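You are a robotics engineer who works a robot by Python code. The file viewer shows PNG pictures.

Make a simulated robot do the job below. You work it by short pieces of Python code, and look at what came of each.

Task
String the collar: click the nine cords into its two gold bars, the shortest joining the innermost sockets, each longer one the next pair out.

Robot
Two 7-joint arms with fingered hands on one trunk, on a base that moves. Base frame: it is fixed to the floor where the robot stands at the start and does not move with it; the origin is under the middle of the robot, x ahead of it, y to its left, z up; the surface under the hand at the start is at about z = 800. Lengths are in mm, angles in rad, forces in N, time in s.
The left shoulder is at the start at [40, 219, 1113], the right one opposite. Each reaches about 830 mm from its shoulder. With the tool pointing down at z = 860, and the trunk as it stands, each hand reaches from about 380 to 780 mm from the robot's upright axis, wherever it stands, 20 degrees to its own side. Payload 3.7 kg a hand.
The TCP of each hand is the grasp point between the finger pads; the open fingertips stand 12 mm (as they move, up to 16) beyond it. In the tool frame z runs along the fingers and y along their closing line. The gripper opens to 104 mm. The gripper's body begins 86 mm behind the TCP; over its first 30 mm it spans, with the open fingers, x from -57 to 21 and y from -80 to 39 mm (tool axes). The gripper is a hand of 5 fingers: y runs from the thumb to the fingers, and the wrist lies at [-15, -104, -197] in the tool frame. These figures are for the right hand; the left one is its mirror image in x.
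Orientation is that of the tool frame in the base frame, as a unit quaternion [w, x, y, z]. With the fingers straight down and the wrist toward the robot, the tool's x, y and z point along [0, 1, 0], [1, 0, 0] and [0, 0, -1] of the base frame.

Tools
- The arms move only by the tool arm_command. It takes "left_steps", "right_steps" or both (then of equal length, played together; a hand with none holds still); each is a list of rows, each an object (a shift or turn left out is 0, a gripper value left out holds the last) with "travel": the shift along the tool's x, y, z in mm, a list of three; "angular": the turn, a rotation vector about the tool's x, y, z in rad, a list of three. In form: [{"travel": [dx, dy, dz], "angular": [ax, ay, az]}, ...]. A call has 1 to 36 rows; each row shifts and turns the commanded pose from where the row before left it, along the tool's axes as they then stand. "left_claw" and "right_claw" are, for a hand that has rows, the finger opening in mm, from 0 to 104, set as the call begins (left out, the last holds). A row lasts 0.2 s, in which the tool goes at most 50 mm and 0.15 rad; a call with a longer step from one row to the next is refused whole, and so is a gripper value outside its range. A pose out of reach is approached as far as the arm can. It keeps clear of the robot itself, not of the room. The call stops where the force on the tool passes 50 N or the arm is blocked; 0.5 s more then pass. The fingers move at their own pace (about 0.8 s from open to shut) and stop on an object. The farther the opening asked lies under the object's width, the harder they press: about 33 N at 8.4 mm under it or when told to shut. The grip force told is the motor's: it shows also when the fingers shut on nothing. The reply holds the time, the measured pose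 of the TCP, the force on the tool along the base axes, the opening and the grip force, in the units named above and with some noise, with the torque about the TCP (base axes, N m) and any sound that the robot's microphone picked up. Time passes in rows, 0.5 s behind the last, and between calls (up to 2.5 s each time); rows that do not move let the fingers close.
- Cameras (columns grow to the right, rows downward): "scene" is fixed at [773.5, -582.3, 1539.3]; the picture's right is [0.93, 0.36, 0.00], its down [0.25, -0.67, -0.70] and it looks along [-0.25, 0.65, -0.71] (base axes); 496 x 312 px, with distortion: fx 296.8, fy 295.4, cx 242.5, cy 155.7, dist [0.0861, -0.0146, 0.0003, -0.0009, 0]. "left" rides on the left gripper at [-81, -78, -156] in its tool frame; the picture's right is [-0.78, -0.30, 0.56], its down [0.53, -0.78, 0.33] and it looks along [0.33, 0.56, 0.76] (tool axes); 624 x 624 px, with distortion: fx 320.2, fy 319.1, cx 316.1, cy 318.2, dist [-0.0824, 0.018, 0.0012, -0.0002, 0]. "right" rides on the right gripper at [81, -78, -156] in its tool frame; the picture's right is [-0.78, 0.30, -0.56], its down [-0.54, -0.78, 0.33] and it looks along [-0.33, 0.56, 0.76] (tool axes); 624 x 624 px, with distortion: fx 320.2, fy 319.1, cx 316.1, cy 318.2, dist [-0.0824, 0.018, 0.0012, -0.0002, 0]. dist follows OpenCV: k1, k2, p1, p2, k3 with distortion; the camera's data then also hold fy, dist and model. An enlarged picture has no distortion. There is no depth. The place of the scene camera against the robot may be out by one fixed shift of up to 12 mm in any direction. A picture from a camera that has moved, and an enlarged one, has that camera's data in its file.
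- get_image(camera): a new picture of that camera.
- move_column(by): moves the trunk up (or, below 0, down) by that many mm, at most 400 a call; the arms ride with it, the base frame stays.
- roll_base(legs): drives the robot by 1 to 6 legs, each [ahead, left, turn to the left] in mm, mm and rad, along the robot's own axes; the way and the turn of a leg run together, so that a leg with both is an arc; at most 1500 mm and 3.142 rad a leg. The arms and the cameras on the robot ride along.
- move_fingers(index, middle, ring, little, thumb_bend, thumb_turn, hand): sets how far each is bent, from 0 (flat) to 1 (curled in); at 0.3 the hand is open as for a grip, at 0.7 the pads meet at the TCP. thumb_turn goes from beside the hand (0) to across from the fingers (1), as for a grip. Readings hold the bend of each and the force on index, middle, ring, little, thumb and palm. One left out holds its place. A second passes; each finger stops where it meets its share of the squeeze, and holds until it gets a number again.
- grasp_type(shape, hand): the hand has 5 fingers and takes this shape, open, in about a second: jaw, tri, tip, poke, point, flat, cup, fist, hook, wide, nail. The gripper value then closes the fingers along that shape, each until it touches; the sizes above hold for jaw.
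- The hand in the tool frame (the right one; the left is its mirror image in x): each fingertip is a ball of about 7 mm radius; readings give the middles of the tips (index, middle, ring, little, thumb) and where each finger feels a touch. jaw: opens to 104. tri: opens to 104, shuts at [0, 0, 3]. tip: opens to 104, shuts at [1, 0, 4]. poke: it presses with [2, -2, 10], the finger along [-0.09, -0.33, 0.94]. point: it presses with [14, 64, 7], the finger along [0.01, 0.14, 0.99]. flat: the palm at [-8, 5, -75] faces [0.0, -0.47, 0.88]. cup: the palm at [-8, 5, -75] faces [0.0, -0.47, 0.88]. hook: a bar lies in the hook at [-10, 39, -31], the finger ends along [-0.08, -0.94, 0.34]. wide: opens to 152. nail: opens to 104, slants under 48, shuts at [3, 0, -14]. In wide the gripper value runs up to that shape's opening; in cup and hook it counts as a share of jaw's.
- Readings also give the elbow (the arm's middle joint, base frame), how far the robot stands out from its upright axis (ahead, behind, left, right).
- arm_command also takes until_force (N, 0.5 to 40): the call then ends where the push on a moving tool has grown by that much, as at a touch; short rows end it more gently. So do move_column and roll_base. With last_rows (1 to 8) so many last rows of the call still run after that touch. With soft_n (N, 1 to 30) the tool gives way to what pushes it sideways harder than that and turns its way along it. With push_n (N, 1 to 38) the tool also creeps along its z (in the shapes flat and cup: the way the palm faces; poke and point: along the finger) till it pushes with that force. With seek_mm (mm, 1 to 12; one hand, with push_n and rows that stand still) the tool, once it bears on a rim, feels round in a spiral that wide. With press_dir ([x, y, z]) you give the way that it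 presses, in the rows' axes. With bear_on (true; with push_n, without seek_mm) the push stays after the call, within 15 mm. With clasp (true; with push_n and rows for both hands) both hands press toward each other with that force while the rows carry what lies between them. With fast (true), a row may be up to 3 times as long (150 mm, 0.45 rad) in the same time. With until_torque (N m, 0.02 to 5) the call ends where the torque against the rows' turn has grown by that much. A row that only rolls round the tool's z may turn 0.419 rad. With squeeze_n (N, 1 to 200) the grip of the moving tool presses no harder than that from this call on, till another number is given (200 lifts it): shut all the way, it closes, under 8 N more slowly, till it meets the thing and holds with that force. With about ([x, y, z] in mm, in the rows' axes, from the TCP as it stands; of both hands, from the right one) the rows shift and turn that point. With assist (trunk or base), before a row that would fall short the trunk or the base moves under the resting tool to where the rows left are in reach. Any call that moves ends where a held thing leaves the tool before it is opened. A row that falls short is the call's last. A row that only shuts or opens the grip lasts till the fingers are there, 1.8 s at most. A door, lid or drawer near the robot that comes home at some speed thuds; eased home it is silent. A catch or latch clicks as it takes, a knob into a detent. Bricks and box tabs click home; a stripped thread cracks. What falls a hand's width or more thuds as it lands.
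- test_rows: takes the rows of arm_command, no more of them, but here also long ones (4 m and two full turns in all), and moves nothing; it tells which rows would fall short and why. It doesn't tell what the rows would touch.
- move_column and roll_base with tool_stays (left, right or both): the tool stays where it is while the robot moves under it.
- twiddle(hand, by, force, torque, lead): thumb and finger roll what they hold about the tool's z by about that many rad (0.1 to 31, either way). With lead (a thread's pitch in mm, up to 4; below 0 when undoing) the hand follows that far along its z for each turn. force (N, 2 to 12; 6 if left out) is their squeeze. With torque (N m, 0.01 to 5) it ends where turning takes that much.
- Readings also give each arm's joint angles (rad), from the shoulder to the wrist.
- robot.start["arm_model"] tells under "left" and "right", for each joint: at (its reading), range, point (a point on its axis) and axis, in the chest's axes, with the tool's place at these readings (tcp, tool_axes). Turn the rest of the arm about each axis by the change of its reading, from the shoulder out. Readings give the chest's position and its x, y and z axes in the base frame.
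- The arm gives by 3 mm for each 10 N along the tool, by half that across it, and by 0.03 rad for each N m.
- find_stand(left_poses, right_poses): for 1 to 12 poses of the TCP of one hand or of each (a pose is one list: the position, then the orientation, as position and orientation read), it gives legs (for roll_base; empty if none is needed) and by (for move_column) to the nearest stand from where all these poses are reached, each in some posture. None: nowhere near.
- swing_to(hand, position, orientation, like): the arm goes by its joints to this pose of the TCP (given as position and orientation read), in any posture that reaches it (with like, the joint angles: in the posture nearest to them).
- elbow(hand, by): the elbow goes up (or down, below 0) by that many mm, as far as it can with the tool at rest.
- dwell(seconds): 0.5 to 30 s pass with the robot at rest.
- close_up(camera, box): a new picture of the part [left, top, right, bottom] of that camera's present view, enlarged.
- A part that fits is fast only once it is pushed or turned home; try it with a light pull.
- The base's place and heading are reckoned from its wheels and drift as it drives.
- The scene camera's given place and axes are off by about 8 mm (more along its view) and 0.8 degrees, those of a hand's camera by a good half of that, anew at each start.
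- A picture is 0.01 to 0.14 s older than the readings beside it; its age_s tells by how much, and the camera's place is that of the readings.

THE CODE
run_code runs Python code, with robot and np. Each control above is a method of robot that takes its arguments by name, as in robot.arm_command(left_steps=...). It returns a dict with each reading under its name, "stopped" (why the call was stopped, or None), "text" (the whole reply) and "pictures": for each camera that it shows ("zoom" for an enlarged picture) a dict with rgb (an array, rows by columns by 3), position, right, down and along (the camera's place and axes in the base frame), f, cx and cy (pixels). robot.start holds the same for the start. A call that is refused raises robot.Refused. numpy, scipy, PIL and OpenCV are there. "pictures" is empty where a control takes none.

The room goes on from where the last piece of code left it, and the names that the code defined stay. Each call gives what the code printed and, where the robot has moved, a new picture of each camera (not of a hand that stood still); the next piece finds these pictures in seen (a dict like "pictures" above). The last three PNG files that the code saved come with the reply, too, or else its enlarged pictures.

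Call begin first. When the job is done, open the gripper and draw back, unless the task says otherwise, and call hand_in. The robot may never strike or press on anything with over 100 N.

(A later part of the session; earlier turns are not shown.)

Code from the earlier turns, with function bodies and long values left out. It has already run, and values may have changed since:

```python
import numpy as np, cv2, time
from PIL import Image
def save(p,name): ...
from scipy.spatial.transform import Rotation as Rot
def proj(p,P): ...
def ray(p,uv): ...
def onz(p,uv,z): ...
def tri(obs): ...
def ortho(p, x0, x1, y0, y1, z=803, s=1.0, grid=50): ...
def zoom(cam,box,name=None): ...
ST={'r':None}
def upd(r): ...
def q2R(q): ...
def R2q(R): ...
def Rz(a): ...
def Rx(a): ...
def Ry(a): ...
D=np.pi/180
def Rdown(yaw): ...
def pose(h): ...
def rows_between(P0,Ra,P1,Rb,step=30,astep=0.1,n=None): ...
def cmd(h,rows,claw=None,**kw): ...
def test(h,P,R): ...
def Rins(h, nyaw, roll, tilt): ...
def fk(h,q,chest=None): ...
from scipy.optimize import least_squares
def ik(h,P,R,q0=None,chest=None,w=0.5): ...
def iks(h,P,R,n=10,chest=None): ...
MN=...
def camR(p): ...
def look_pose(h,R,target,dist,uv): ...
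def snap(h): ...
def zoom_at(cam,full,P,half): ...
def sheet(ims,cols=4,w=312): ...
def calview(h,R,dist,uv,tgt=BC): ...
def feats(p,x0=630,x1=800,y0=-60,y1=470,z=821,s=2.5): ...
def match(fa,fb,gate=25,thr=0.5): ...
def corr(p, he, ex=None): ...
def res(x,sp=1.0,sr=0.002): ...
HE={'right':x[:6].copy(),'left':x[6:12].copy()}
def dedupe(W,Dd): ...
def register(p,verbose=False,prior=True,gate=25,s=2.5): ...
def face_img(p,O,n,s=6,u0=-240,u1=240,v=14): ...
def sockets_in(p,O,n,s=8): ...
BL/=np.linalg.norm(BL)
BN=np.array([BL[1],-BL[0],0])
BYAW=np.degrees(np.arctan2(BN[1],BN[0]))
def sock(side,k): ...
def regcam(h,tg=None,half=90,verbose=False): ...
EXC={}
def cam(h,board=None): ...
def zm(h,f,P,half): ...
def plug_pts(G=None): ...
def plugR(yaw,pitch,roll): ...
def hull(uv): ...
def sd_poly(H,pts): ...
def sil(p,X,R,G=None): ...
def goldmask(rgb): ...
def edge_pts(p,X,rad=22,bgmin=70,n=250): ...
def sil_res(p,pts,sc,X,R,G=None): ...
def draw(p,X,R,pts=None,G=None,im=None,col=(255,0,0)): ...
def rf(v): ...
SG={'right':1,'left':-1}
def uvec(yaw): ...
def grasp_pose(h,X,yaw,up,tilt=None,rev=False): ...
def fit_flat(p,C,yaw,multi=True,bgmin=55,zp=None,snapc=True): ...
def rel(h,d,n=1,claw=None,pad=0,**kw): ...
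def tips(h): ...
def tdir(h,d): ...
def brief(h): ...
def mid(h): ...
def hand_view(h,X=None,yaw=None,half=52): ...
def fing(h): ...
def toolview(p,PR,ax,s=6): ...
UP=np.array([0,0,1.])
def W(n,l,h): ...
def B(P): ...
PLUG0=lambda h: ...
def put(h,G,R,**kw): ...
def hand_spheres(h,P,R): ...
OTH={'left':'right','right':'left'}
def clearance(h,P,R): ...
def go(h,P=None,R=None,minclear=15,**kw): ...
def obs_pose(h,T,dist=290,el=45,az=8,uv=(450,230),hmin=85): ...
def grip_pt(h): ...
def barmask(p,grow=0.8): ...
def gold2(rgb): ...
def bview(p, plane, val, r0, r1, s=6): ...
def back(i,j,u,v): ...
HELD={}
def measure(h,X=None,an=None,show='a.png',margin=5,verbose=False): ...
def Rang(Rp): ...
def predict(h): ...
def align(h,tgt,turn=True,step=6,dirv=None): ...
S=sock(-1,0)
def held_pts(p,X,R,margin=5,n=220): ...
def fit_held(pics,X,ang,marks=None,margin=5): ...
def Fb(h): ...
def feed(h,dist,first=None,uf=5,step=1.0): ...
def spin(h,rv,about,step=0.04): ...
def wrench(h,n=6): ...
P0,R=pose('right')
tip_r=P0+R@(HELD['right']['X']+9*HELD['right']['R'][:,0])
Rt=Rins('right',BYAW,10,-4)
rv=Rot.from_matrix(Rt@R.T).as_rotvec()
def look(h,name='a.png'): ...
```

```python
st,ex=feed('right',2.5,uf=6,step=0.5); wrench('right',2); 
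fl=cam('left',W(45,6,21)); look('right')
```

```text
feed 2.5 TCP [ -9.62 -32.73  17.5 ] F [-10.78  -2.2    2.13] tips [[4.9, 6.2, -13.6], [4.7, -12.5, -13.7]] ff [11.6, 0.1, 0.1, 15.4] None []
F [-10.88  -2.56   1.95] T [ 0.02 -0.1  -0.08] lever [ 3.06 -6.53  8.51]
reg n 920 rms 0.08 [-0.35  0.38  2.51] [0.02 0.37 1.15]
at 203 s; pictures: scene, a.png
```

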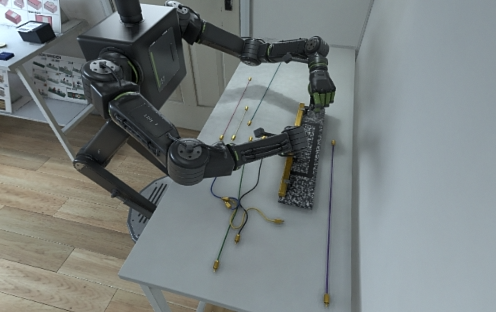

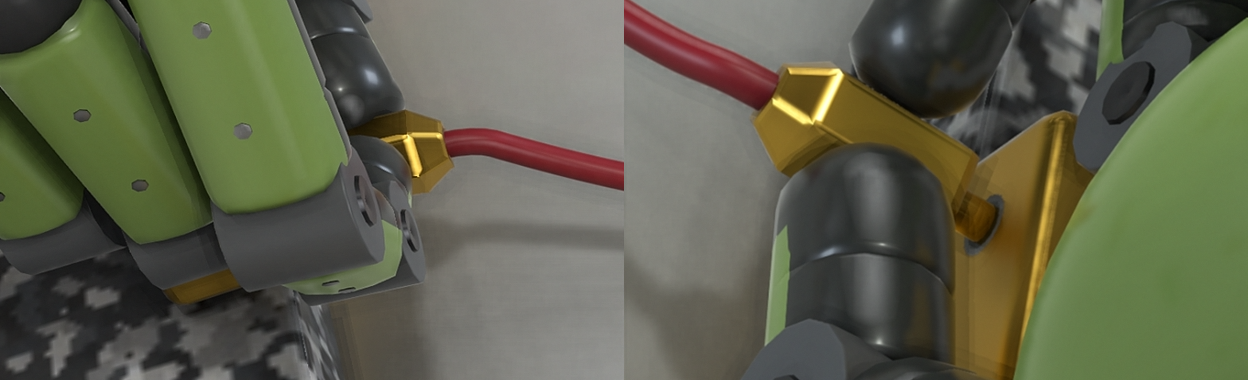

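```python
Xg=S-3.5*BN
tip,d=measure('right',Xg,[BYAW,0,10],margin=4)
a,b=HELD['right']['pics']; save(np.hstack([a['rgb'],b['rgb']])[120:500],'b.png')
```

```text
tip [  4.58 -39.65  30.98] yaw,pitch,roll [-5.75  5.28  9.85] inl [120, 67] reg 918 242 [ 1.35 -0.96  2.87]
at 203 s; pictures: a.png, b.png
```

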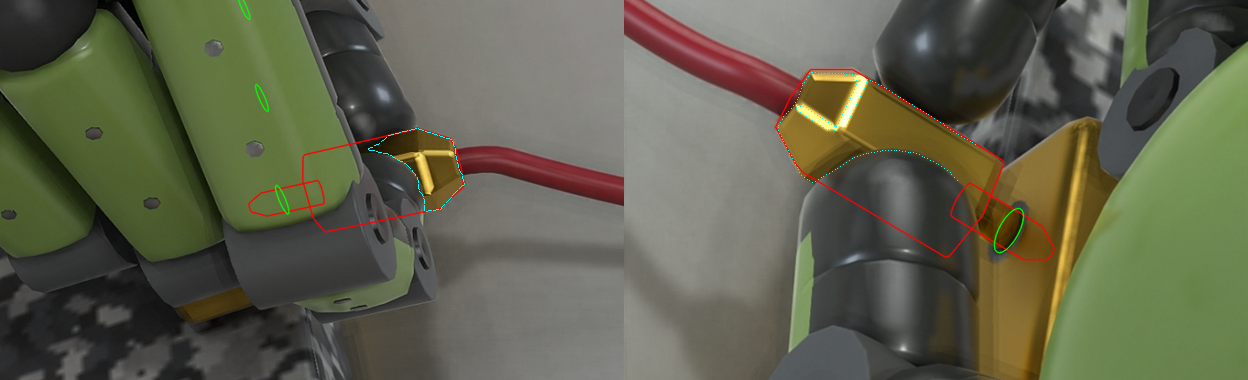

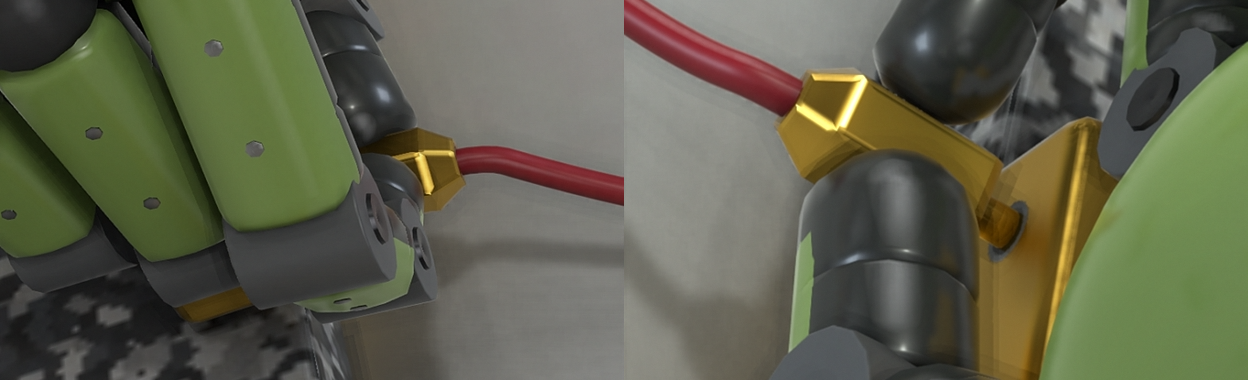

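```python
rel('right',-6*BN-0.8*BL+0.8*UP,n=6,pad=2); wrench('right',2)
cmd('right',[{}]*4,claw=16); brief('right'); wrench('right',2)
tip,d=measure('right',Xg,[BYAW,0,10],margin=4)
```

```text
F [-0.3  -1.77  0.28] T [-0.02  0.   -0.05] lever [ 26.67  -6.17 -10.86]
right P [644.0, 161.6, 822.7] F [-0.13, -0.32, 0.21] w 16.5 grip 0.0 ff [0.0, 0.0, 0.0] tips [[2.9, 15.8, -13.5], [2.5, -17.4, -14.4]] touch None stop None
F [ 0.18 -0.12 -0.17] T [0.02 0.   0.04] lever [ -47.86 -119.36   32.89]
tip [  4.54 -39.92  30.86] yaw,pitch,roll [-3.26  5.41 12.43] inl [144, 82] reg 882 259 [ 3.19 -2.2   2.48]
at 208 s; pictures: scene, right, a.png
```

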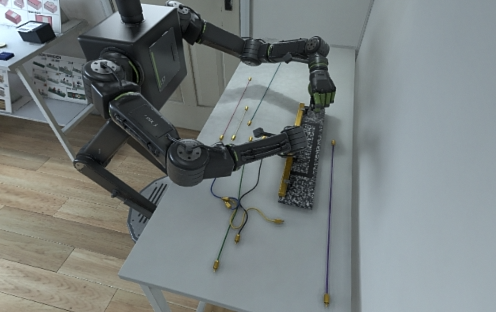

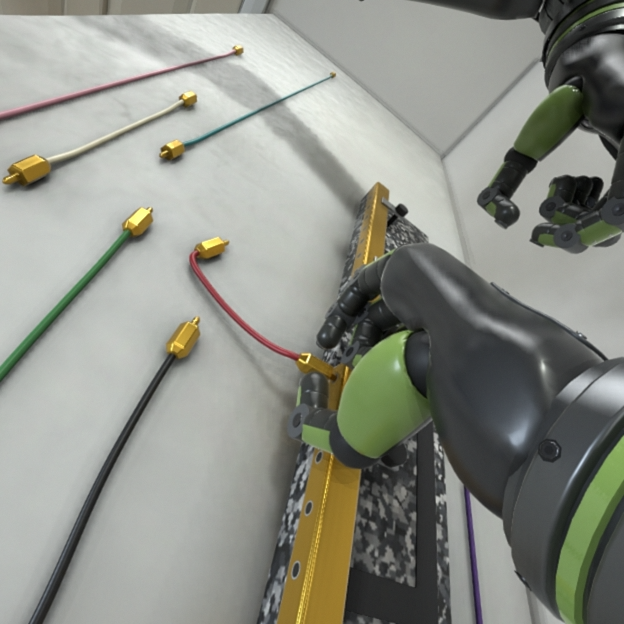

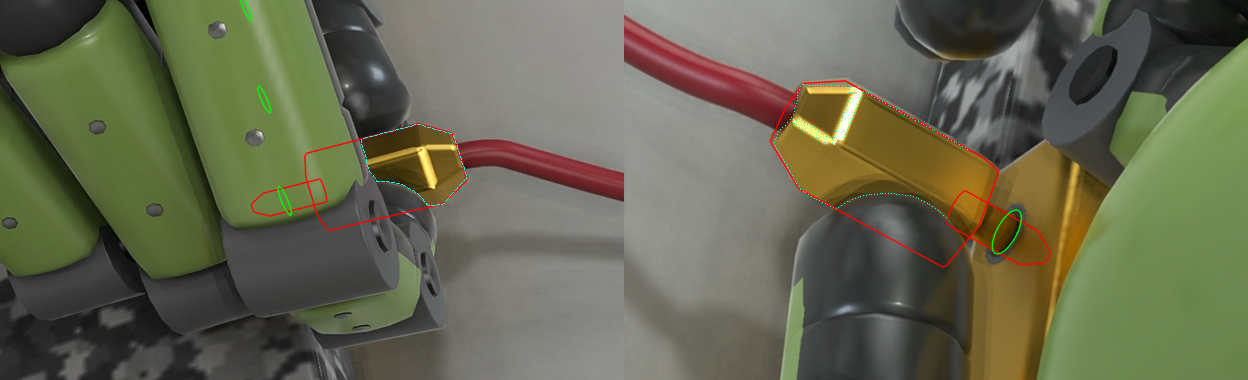

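```python
def truepose(h):
    """tool pose in board-map coordinates, from the last registration of this hand's camera"""
    P0,R=pose(h); ex=EXC[h]; c=P0+R@MN[h][0]; dR=Rot.from_rotvec(ex[:3]).as_matrix()
    return c+ex[3:]+dR@(P0-c),dR@R
def reg(c,tgs):
    f=corr(snap(c),HE[c]); best=None
    for tg,half in tgs:
        if (tg-f['position'])@f['along']<30: continue
        q=register(corr(zoom_at(c,f,tg,half),HE[c]))
        if q is not None and (best is None or q['n']>best['n']): best=q
        if best is not None and best['n']>120: break
    EXC[c]=best['ex'] if best is not None else np.zeros(6)
    return corr(f,np.zeros(6),EXC[c]),(best['n'] if best is not None else 0)
def reg_own(h):
    s=SG[h]; l=B(grip_pt(h))[1]
    return reg(h,[(W(30,l-s*71,21),90),(W(30,l+s*120,21),90),(W(30,l-s*40,21),150)])
FORK=lambda h: np.array([3.0*SG[h],-0.7,-14.4])
def place(h,loc,tgt,R=None,step=5):
    """bring tool point loc to board point tgt (and the tool to R), using the last registration"""
    Pt,Rt=truepose(h); R=Rt if R is None else R
    r=cmd(h,rows_between(Pt,Rt,tgt-R@loc,R,step,0.04)+[{}]*2)
    if r['stopped']: print(r['stopped'])
    return r
def balls_overlay(h,name='a.png'):
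    im=np.array(Image.open(name)); Pt,Rt=truepose(h); t=np.array(ST['r'][h+'_fingertips'])[[0,4]]@Rt.T+Pt
    for j,p in enumerate(HELD[h]['pics']):
        for c in t:
            uv=proj(p,c); sc=p['f']/((c-p['position'])@p['along']); cv2.circle(im,(int(uv[0]+624*j),int(uv[1]-120)),int(6.8*sc),(255,0,255),1)
    save(im,name); print('balls',B(t),'mid',B(t.mean(0)))
Xp=HELD['right']['Xw']; dp=HELD['right']['d']; anp=HELD['right']['an']
rel('right',-13*BN,n=4,pad=1)
reg_own('right'); Rf=Rins('right',BYAW-4,10,8)
tg=S-BN*(4.5+25.5); tg[2]-=0.7
place('right',FORK('right'),tg,Rf); cmd('right',[{}]*4,claw=6); brief('right')
measure('right',Xp,anp,margin=3); balls_overlay('right')
```

```text
right P [629.8, 158.1, 816.9] F [-0.02, 0.2, -0.08] w 7.3 grip 0.1 ff [0.1, 0.1, 0.0] tips [[4.3, 10.6, -14.4], [1.9, -11.0, -15.2]] touch None stop None
tip [  2.3  -42.59  34.2 ] yaw,pitch,roll [-5.11  7.9  13.14] inl [0, 142] reg 1277 251 [ 1.4  -0.89  2.43]
balls [[-31.12 -28.01  32.02]
 [-30.24 -49.58  29.44]] mid [-30.68 -38.79  30.73]
at 213 s; pictures: scene, right, a.png
```

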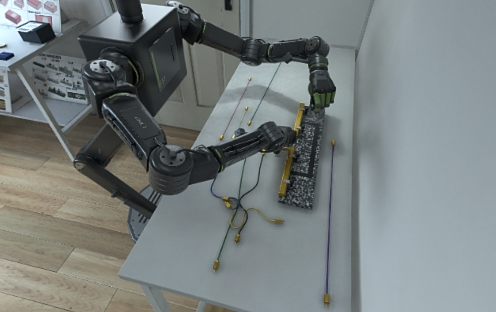

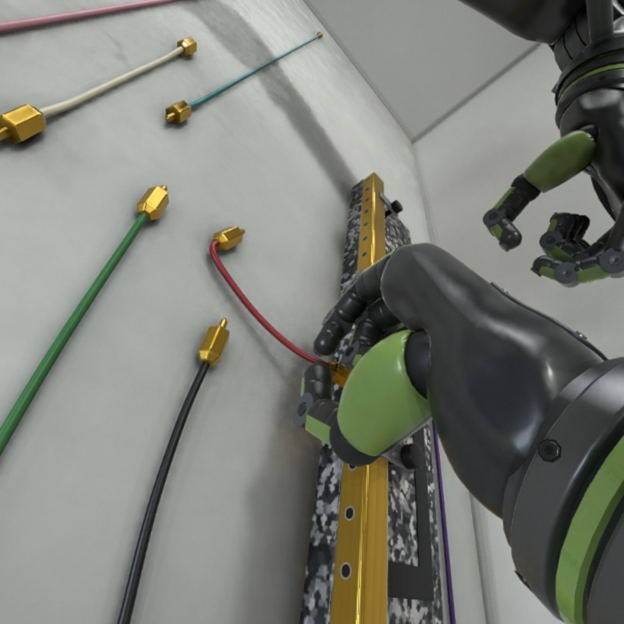

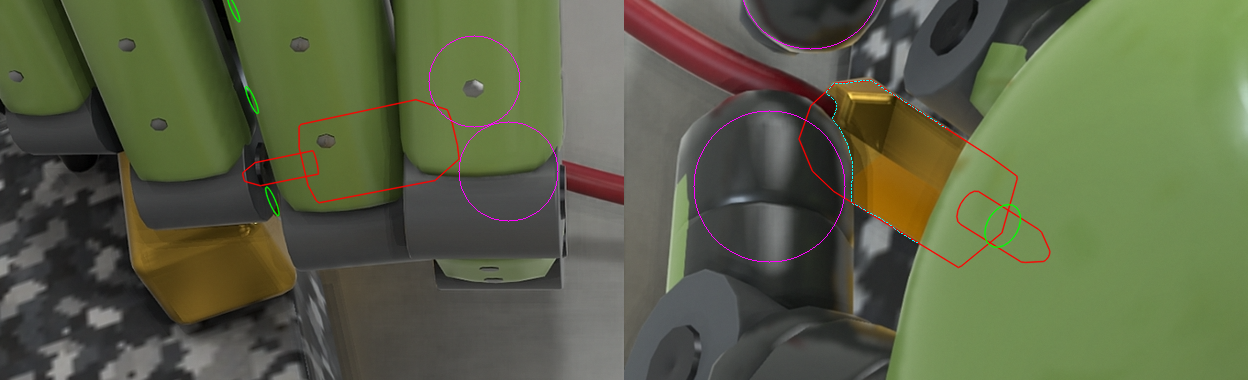

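```python
st,ex=feed('right',10,first=-0.8*BL-0.3*UP,uf=7,step=0.7); wrench('right',2); brief('right')
reg_own('right'); print(B(truepose('right')[0]+truepose('right')[1]@FORK('right'))); look('right')
```

```text
feed 10 TCP [-18.21 -36.08  14.3 ] F [-4.49 -0.25  0.49] tips [[3.6, 10.9, -12.0], [1.0, -11.0, -14.3]] ff [2.3, 0.0, 0.0, 3.5] None []
F [-4.69 -0.8   0.43] T [ 0.03 -0.06 -0.03] lever [ 2.16 -5.6  12.98]
right P [638.2, 158.9, 816.9] F [-4.56, -1.43, 0.63] w 6.7 grip 0.0 ff [3.2, 0.0, 3.6] tips [[3.3, 9.9, -13.4], [1.5, -10.6, -14.6]] touch [[0.6, 5.8, -13.3], None, None, None, [0.0, -6.0, -11.8]] stop None
[-21.9  -39.59  30.25]
at 219 s; pictures: scene, right, a.png
```

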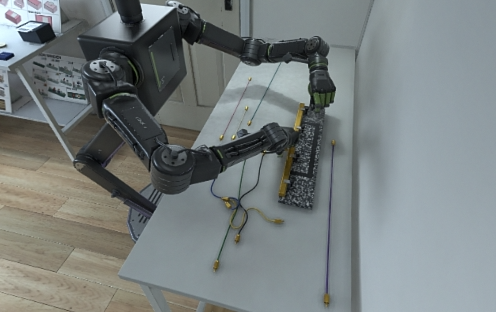

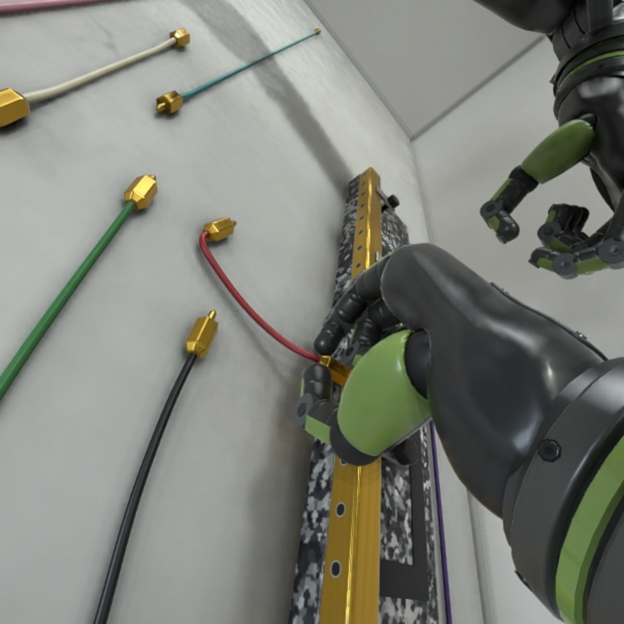

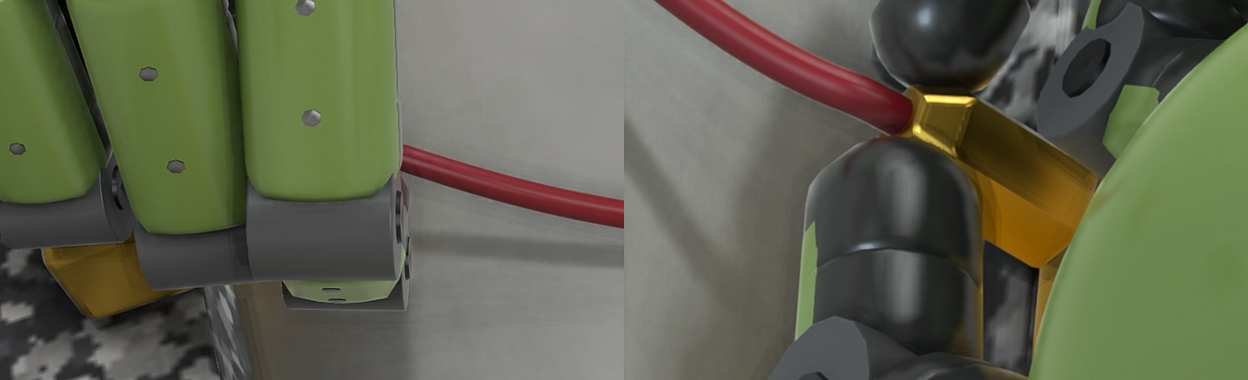

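```python
KNOWN=('t:','left_','right_','trunk travel','robot x','stands out','chest ','left joints','right joints')
LOG=[]
def upd(r):
    ST['r']=r
    for l in r['text'].split('\n'):
        if l.strip() and not l.startswith(KNOWN) and not l.startswith('stopped'): print('   >>',l[:200]); LOG.append((r.get('t'),l))
    return r
st,ex=feed('right',5,uf=8,step=0.5); wrench('right',2); brief('right')
reg_own('right'); print(B(truepose('right')[0]+truepose('right')[1]@FORK('right'))); look('right')
```

```text
feed 5 TCP [-12.96 -35.91  14.2 ] F [-3.52 -0.42  1.86] tips [[4.7, 10.1, -14.5], [4.2, -11.4, -16.3]] ff [5.9, 0.0, 0.0, 5.9] None []
F [-3.37 -0.28  1.42] T [ 0.   -0.04 -0.02] lever [ 4.14 -4.87  8.9 ]
right P [643.3, 159.5, 817.0] F [-3.27, -0.81, 1.5] w 7.9 grip 7.1 ff [5.7, 0.0, 6.1] tips [[4.7, 10.1, -14.5], [4.2, -11.4, -16.3]] touch [[3.5, 6.0, -12.1], None, None, None, [3.0, -5.4, -13.1]] stop None
[-16.96 -39.73  29.38]
at 223 s; pictures: scene, right, a.png
```

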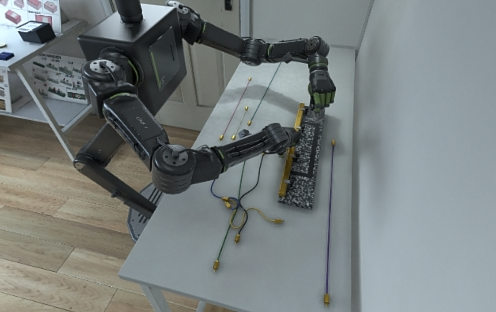

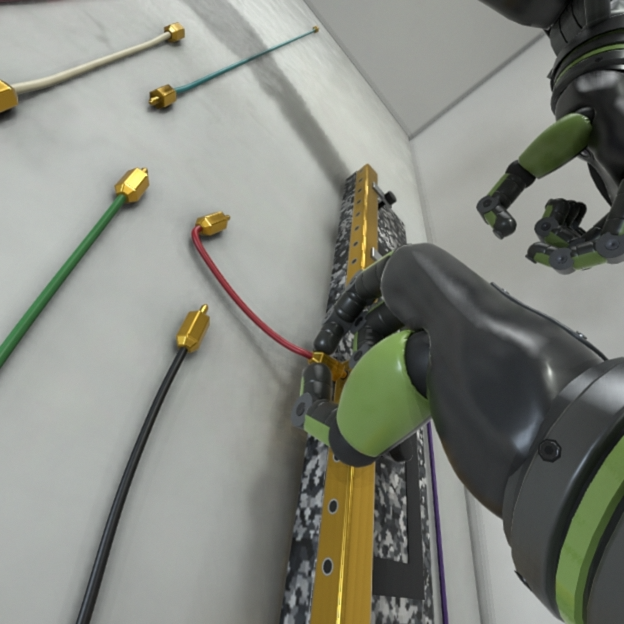

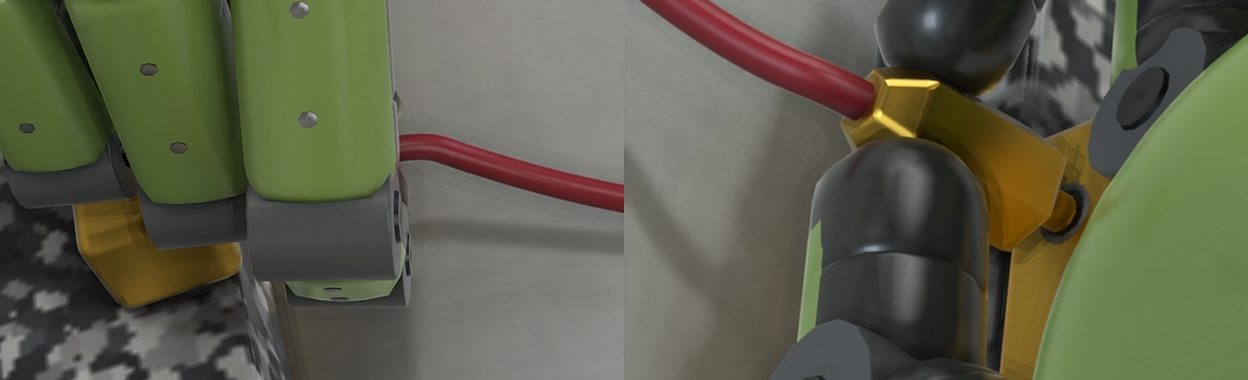

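```python
def fit_socket(pics,S,depth=6,ang=(0,0,10),starts=None):
    best=None
    for d0 in (starts or [depth]):
        v=np.array([d0,ang[0],ang[1],ang[2],0,0.],float); v0=v.copy()
        def XR(v):
            R=plugR((BYAW+v[1])*D,v[2]*D,v[3]*D); return S+BL*v[4]+UP*v[5]+(v[0]-9)*R[:,0],R
        for fs,mg in [(1.0,4),(0.5,2),(0.25,1.2),(0.15,0.8)]:
            E=[(p,)+held_pts(p,*XR(v),mg) for p in pics]
            def f(v):
                X,R=XR(v); out=[]
                for p,pts,sc in E:
                    if len(pts)==0: continue
                    d=sil_res(p,pts,sc,X,R)
                    out.append(np.where(d>0,1.5*fs*np.sqrt(np.log1p((d/(1.5*fs))**2)),-0.7*fs*np.sqrt(1-np.exp(-(d/(0.7*fs))**2))))
                out.append(np.array([(v[0]-v0[0])/10,v[1]/10,v[2]/10,(v[3]-v0[3])/10,v[4]/0.1,v[5]/0.1])*fs)
                return np.concatenate(out)
            so=least_squares(f,v,x_scale=[1,3,3,6,.3,.3],max_nfev=40); v=so.x
        X,R=XR(v); inl=[int((np.abs(sil_res(p,pts,sc,X,R))<0.2).sum()) if len(pts) else 0 for p,pts,sc in E]
        if best is None or sum(inl)>sum(best[1]): best=(v,inl,[draw(p,X,R,pts) for p,pts,sc in E])
    return best
def depth_own(h,S,depth=6,roll=10,name='a.png'):
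    fh,nh=reg_own(h); b=zm(h,fh,S-10*BN,52)
    v,inl,ims=fit_socket([b],S,depth,(0,0,roll)); Pt,Rt=truepose(h)
    print('depth %.2f yaw %.1f pitch %.1f roll %.0f'%tuple(v[:4]),inl,'reg',nh,'fork',B(Pt+Rt@FORK(h))-B(S))
    if name: save(ims[0][100:500],name)
    return v
depth_own('right',S)
```

```text
depth 3.65 yaw 1.6 pitch 5.3 roll 9 [80] reg 242 fork [-16.97  -0.34  -1.13]
at 223 s; pictures: a.png
```

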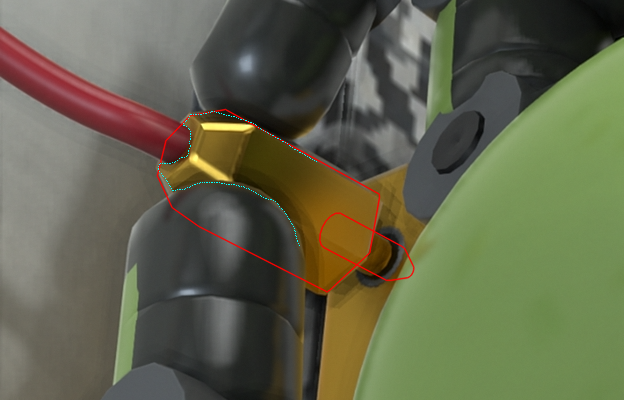

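```python
rel('right',-2*BN+1.3*UP,n=2,pad=2); wrench('right',2)
cmd('right',[{}]*6,claw=0,squeeze_n=15); brief('right'); wrench('right',2)
depth_own('right',S,4.5)
```

```text
F [-0.73  0.57  0.47] T [-0.03 -0.01  0.  ] lever [  5.42 -11.54  22.41]
right P [643.4, 157.4, 817.5] F [0.87, -0.05, 0.96] w 6.7 grip 15.1 ff [11.2, 0.0, 11.0] tips [[6.0, 9.2, -14.7], [2.7, -10.7, -16.5]] touch [[5.3, 5.7, -12.1], None, None, None, [4.4, -4.2, -12.9]] stop None
F [ 1.87 -0.25  1.29] T [ 0.04  0.02 -0.01] lever [-5.05 11.03  9.37]
depth 3.78 yaw 2.9 pitch 5.8 roll 8 [62] reg 234 fork [-16.13  -2.76  -0.05]
at 228 s; pictures: scene, a.png
```

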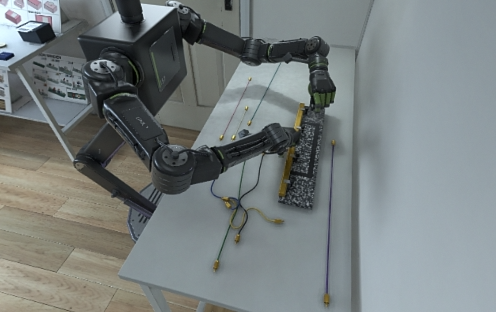

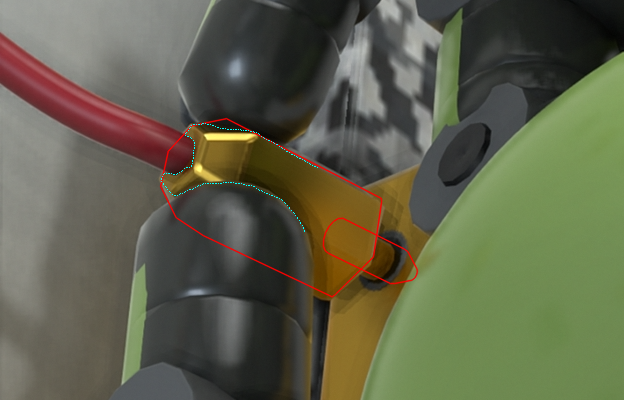

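```python
for el,az,uv in ((22,55,(470,230)),(25,65,(450,200)),(18,40,(470,200))):
    Po,Ro,info=obs_pose('left',S-12*BN,dist=300,el=el,az=az,uv=uv,hmin=60); print(B(Po),info,clearance('left',Po,Ro),test('left',Po,Ro)['text'][:150])
    print([ (o[0],o[3]) for o in iks('left',Po,Ro,n=1)])
```

```text
[-61.79 128.94  70.84] (array([466.26, 226.09]), 34, 34, 10) (np.float64(100.18508097614162), np.float64(244.28510071822353)) every row is in reach
left fingertips at the last pose, as now bent (base frame): [[581.0, 310.0, 893.0], [551.0, 332.0, 910.0], [551.0, 349.0, 917.0]
[(array([ 0.28,  0.86, -0.65,  2.32,  0.14, -0.79,  0.61]), array([201.35, 604.49, 912.96]))]
[-96.66 125.42  66.09] (array([455.11, 193.76]), 22, 26, 10) (np.float64(105.12527035489245), np.float64(274.9470230076323)) every row is in reach
left fingertips at the last pose, as now bent (base frame): [[551.0, 303.0, 887.0], [520.0, 318.0, 909.0], [517.0, 334.0, 917.0]
[(array([ 0.33,  0.72, -0.76,  2.45, -0.02, -1.28,  0.7 ]), array([223.84, 575.  , 888.71]))]
[-13.57 149.18  68.31] (array([467.22, 191.87]), 54, 34, 20) (np.float64(108.49253226365477), np.float64(195.17520141160577)) every row is in reach
left fingertips at the last pose, as now bent (base frame): [[623.0, 332.0, 890.0], [598.0, 360.0, 907.0], [600.0, 375.0, 916.0]
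[(array([ 0.33,  0.86, -0.54,  2.06,  0.78, -0.51, -0.15]), array([212.27, 608.49, 920.76]))]
at 228 s; pictures: scene
```

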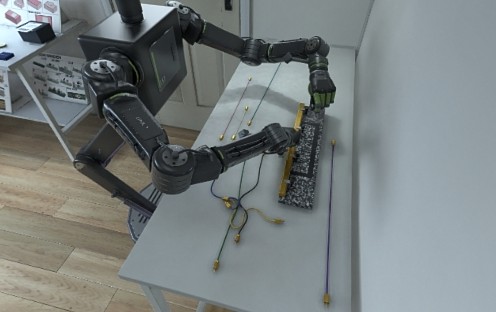

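```python
Po,Ro,info=obs_pose('left',S-12*BN,dist=300,el=20,az=40,uv=(470,200),hmin=65)
go('left',Po+[0,0,50],Ro,fix=0); go('left',Po,Ro,fix=0,step=15); cmd('left',[{}]*2); print(ST['r']['left_elbow'],ST['r']['left_joint angles'])
def reg_obs(o,l):
    s=-SG[o]; return reg(o,[(W(45,l+s*45,21),90),(W(45,l+s*100,21),110)])
def depth2(h,S,depth=5,roll=10,name='a.png',starts=None):
    o=OTH[h]; fo,no=reg_obs(o,B(S)[1]); fh,nh=reg_own(h); a=zm(o,fo,S-10*BN,52); b=zm(h,fh,S-10*BN,52)
    v,inl,ims=fit_socket([a,b],S,depth,(0,0,roll),starts); Pt,Rt=truepose(h)
    print('depth %.2f yaw %.1f pitch %.1f roll %.0f'%tuple(v[:4]),v[4:],inl,'reg',no,nh,'fork',B(Pt+Rt@FORK(h))-B(S))
    if name: save(np.hstack(ims)[120:500],name)
    return v
depth2('right',S,4.5)
```

```text
go left err 3.1 mm 0.005 rad t: 229.4
go left err 3.7 mm 0.008 rad t: 231.1
[213.8, 597.1, 908.9] [0.307, 0.803, -0.45, 2.087, 0.815, -0.602, -0.216]
depth 4.13 yaw -1.3 pitch 9.1 roll 8 [-0.04 -0.02] [54, 63] reg 521 245 fork [-16.23  -2.41   0.14]
at 232 s; pictures: scene, left, a.png
```

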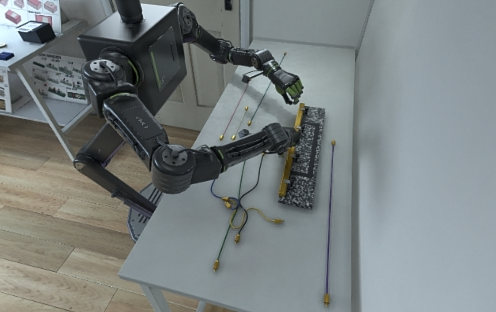

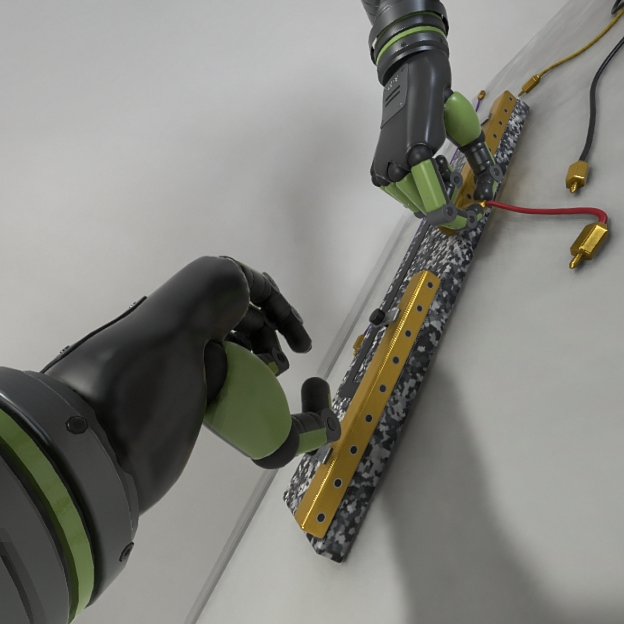

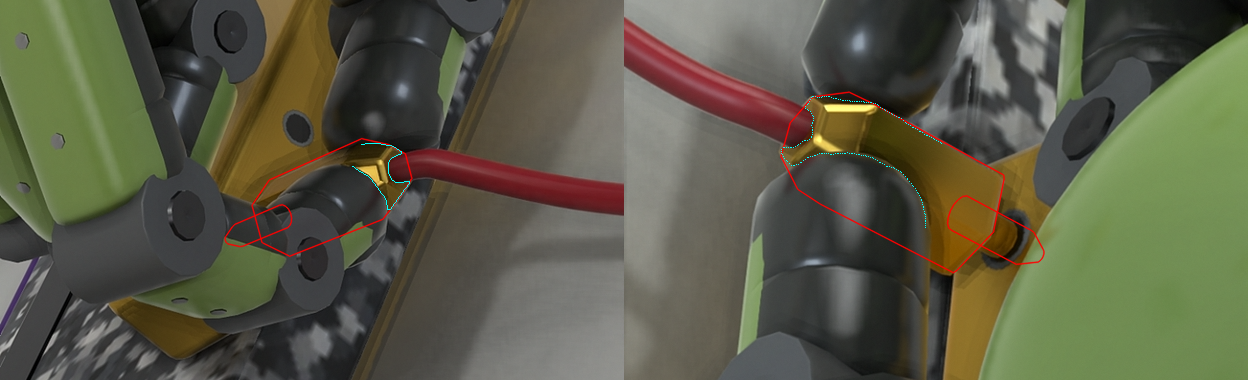

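```python
rel('right',2.6*UP+0.5*BN,n=3,pad=3); print(Fb('right'))
v=depth2('right',S,4.2)
```

```text
[ 2.05 -0.56 -0.66]
depth 3.92 yaw -4.1 pitch 5.4 roll 4 [ 0.   -0.05] [76, 72] reg 537 267 fork [-16.08  -2.01   1.64]
at 233 s; pictures: scene, a.png
```

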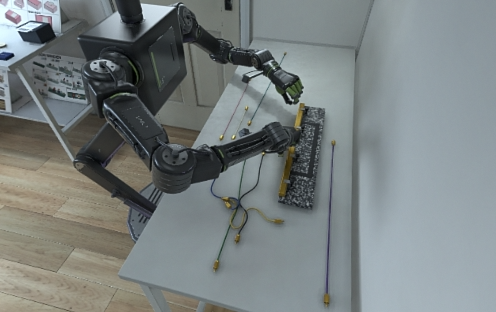

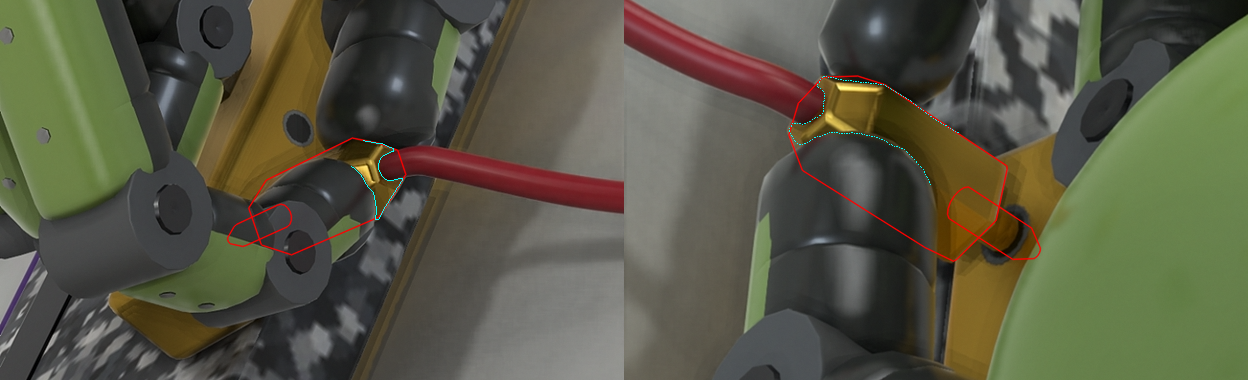

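```python
for i in range(3):
    L=16.0
    rel('right',L*np.tan(v[2]*D)*UP+L*np.tan(v[1]*D)*BL,n=2,pad=3); print(Fb('right'))
    v=depth2('right',S,v[0],roll=v[3])
    if np.hypot(v[1],v[2])<1.5: break
```

```text
[ 0.18  1.42 -1.45]
depth 3.86 yaw -2.8 pitch 3.8 roll 4 [-0.   -0.04] [72, 74] reg 542 267 fork [-16.3   -1.18   1.74]
[-0.88  1.92 -2.36]
depth 3.77 yaw -1.2 pitch 0.4 roll 2 [0.   0.01] [68, 70] reg 545 275 fork [-16.77  -2.94   3.83]
at 235 s; pictures: scene, a.png
```

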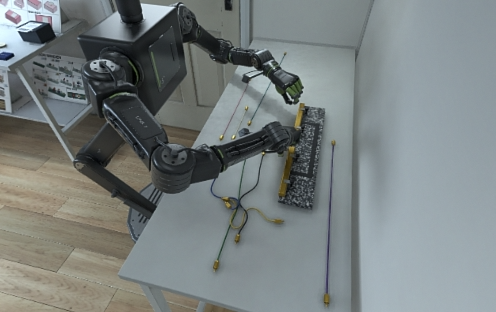

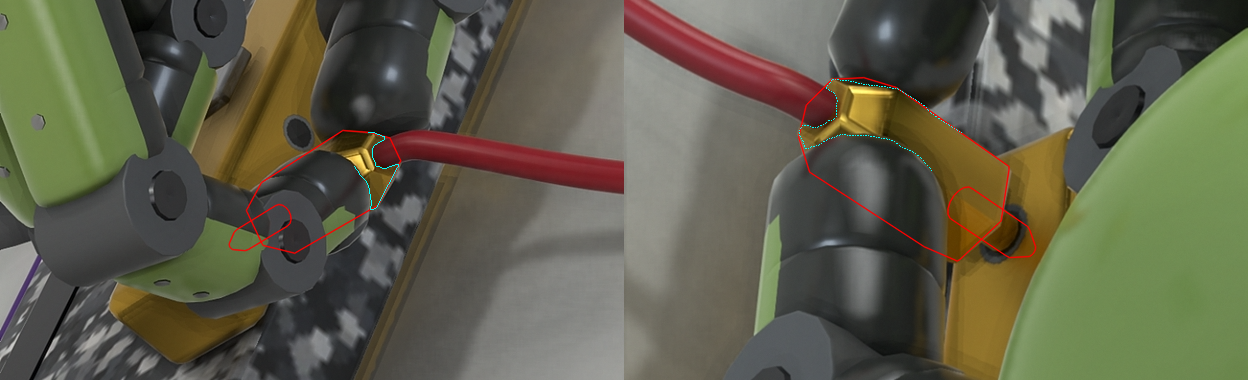

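```python
st,ex=feed('right',8,uf=10,step=0.5)
v=depth2('right',S,6,roll=v[3],starts=[4,6.5,9])
```

```text
>> heard: snap
feed 8 TCP [ -5.85 -38.14  17.3 ] F [-6.13  1.71 -1.27] tips [[5.4, 10.6, -13.1], [6.8, -9.9, -14.9]] ff [13.5, 0.1, 0.0, 12.8] None ['heard: snap']
depth 7.95 yaw -2.4 pitch 2.9 roll -0 [-0.01 -0.06] [68, 91] reg 516 267 fork [-8.72 -3.22  2.58]
at 239 s; pictures: scene, right, a.png
```

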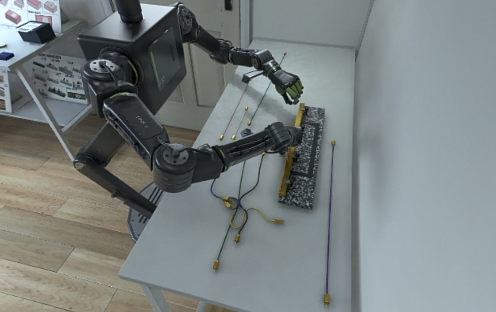

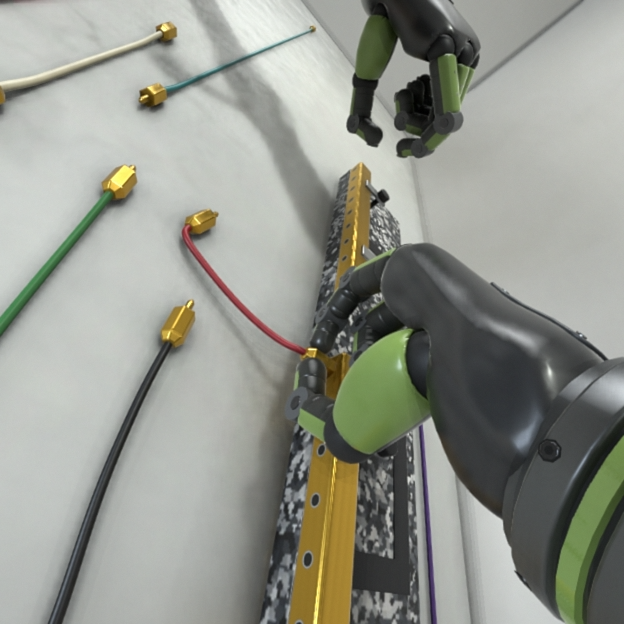

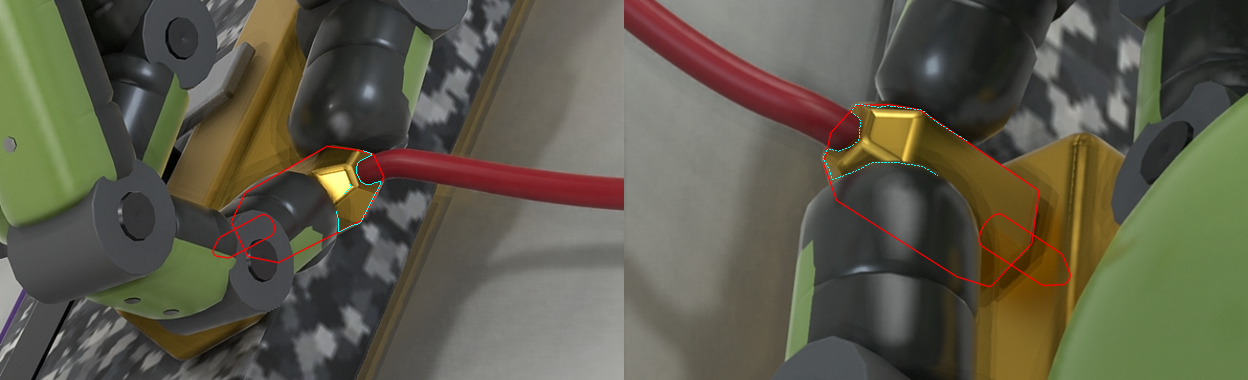

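```python
rel('right',-3.5*BN-1.0*UP+0.8*BL,n=4,pad=3); print(Fb('right'))
for i in range(4):
    if Fb('right')[0]>2.2: break
    rel('right',-0.8*BN,n=1,pad=3); print(Fb('right'))
cmd('right',[{}]*3,claw=17); print(Fb('right'))
rel('right',-16*BN+4*UP,n=3); rel('right',-10*BN+50*UP-20*BL,n=4,pad=2)
v=depth2('right',S,8.5,roll=0)
```

```text
[-1.16  0.77 -0.38]
[ 1.44  0.16 -0.5 ]
[ 2.89 -0.84 -1.02]
[ 1.12 -0.22 -0.2 ]
depth 8.00 yaw -1.2 pitch 5.4 roll -5 [-0.05 -0.09] [57, 109] reg 586 399 fork [-38.48 -23.47  57.25]
at 246 s; pictures: scene, right, a.png
```

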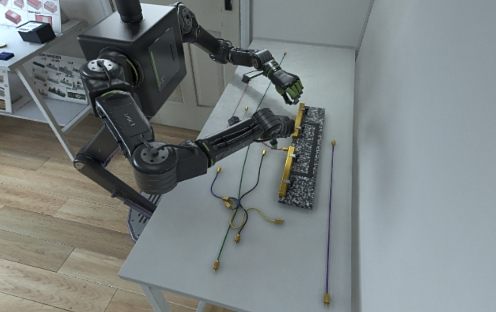

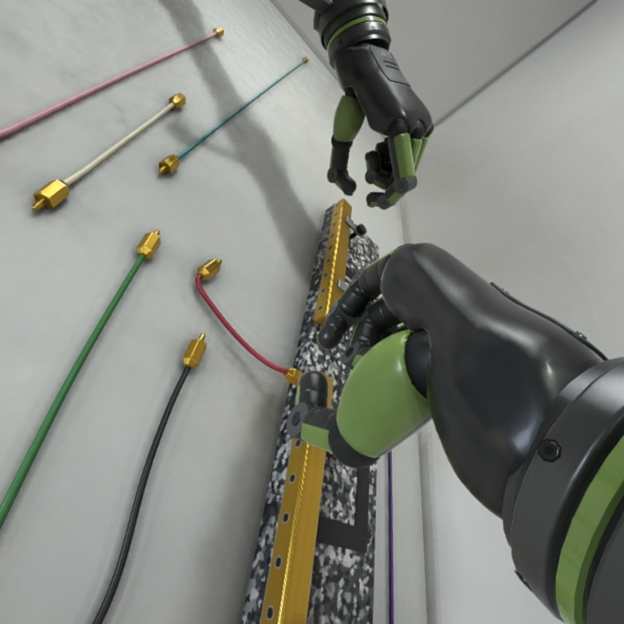

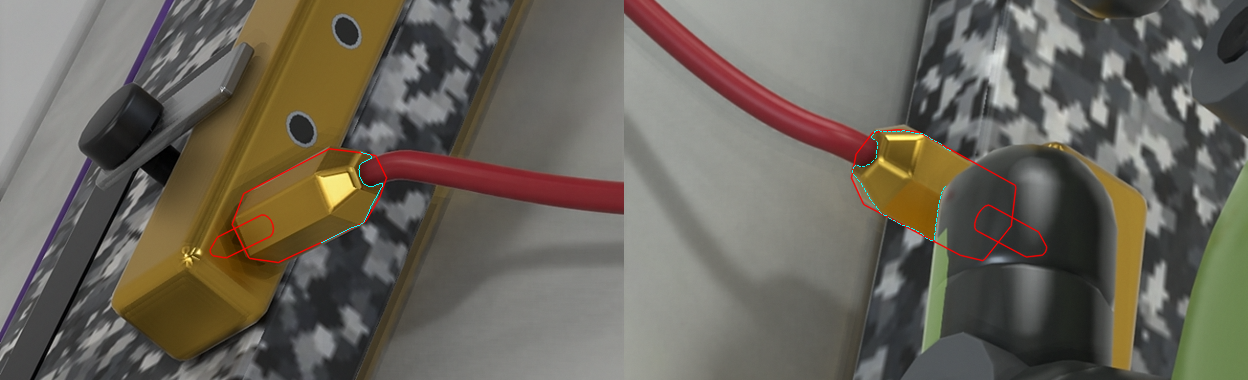

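```python
go('left',W(-100,260,180),Rdown(BYAW-20),fix=0)
Po,Ro,info=obs_pose('right',S,dist=290,el=55,az=0,uv=(480,300)); print(B(Po),info)
P0,R=pose('right'); go('right',P0+[0,0,40],R,fix=0); go('right',Po,Ro,fix=0); cmd('right',[{}]*2)
fo,no=reg_obs('right',-39); a=zm('right',fo,S-10*BN,52)
v,inl,ims=fit_socket([a],S,8.5,(0,0,0)); print(v,inl)
p=zm('right',fo,W(-70,20,5),110)
def bmap(p,n0,n1,l0,l1,h=5,s=3,grid=20):
    im=bview(p,'h',h,(n0,n1),(l0,l1),s); ov=im.copy()
    for n in range(int(np.ceil(n0/grid)*grid),n1+1,grid): r_=int((n1-n)*s); cv2.line(ov,(0,r_),(9999,r_),(0,255,255),1)
    for l in range(int(np.ceil(l0/grid)*grid),l1+1,grid): c=int((l1-l)*s); cv2.line(ov,(c,0),(c,9999),(0,255,255),1)
    im=cv2.addWeighted(im,0.85,ov,0.15,0)
    for n in range(int(np.ceil(n0/grid)*grid),n1+1,grid): cv2.putText(im,str(n),(2,int((n1-n)*s)-2),0,0.38,(255,0,0),1)
    for l in range(int(np.ceil(l0/grid)*grid),l1+1,grid): cv2.putText(im,str(l),(int((l1-l)*s)+2,im.shape[0]-4),0,0.38,(255,0,0),1)
    return im
save(np.hstack([a['rgb'],ims[0]])[150:450],'a.png'); save(bmap(p,-160,20,-100,120),'b.png')
```

```text
[  94.67 -114.1   128.02] (array([157.26, 293.09]), 82, 10, 0)
go right err 4.3 mm 0.005 rad t: 251.0
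[ 7.67 -3.13  6.12  3.02 -0.14 -0.1 ] [188]
at 252 s; pictures: scene, right, left, a.png, b.png
```

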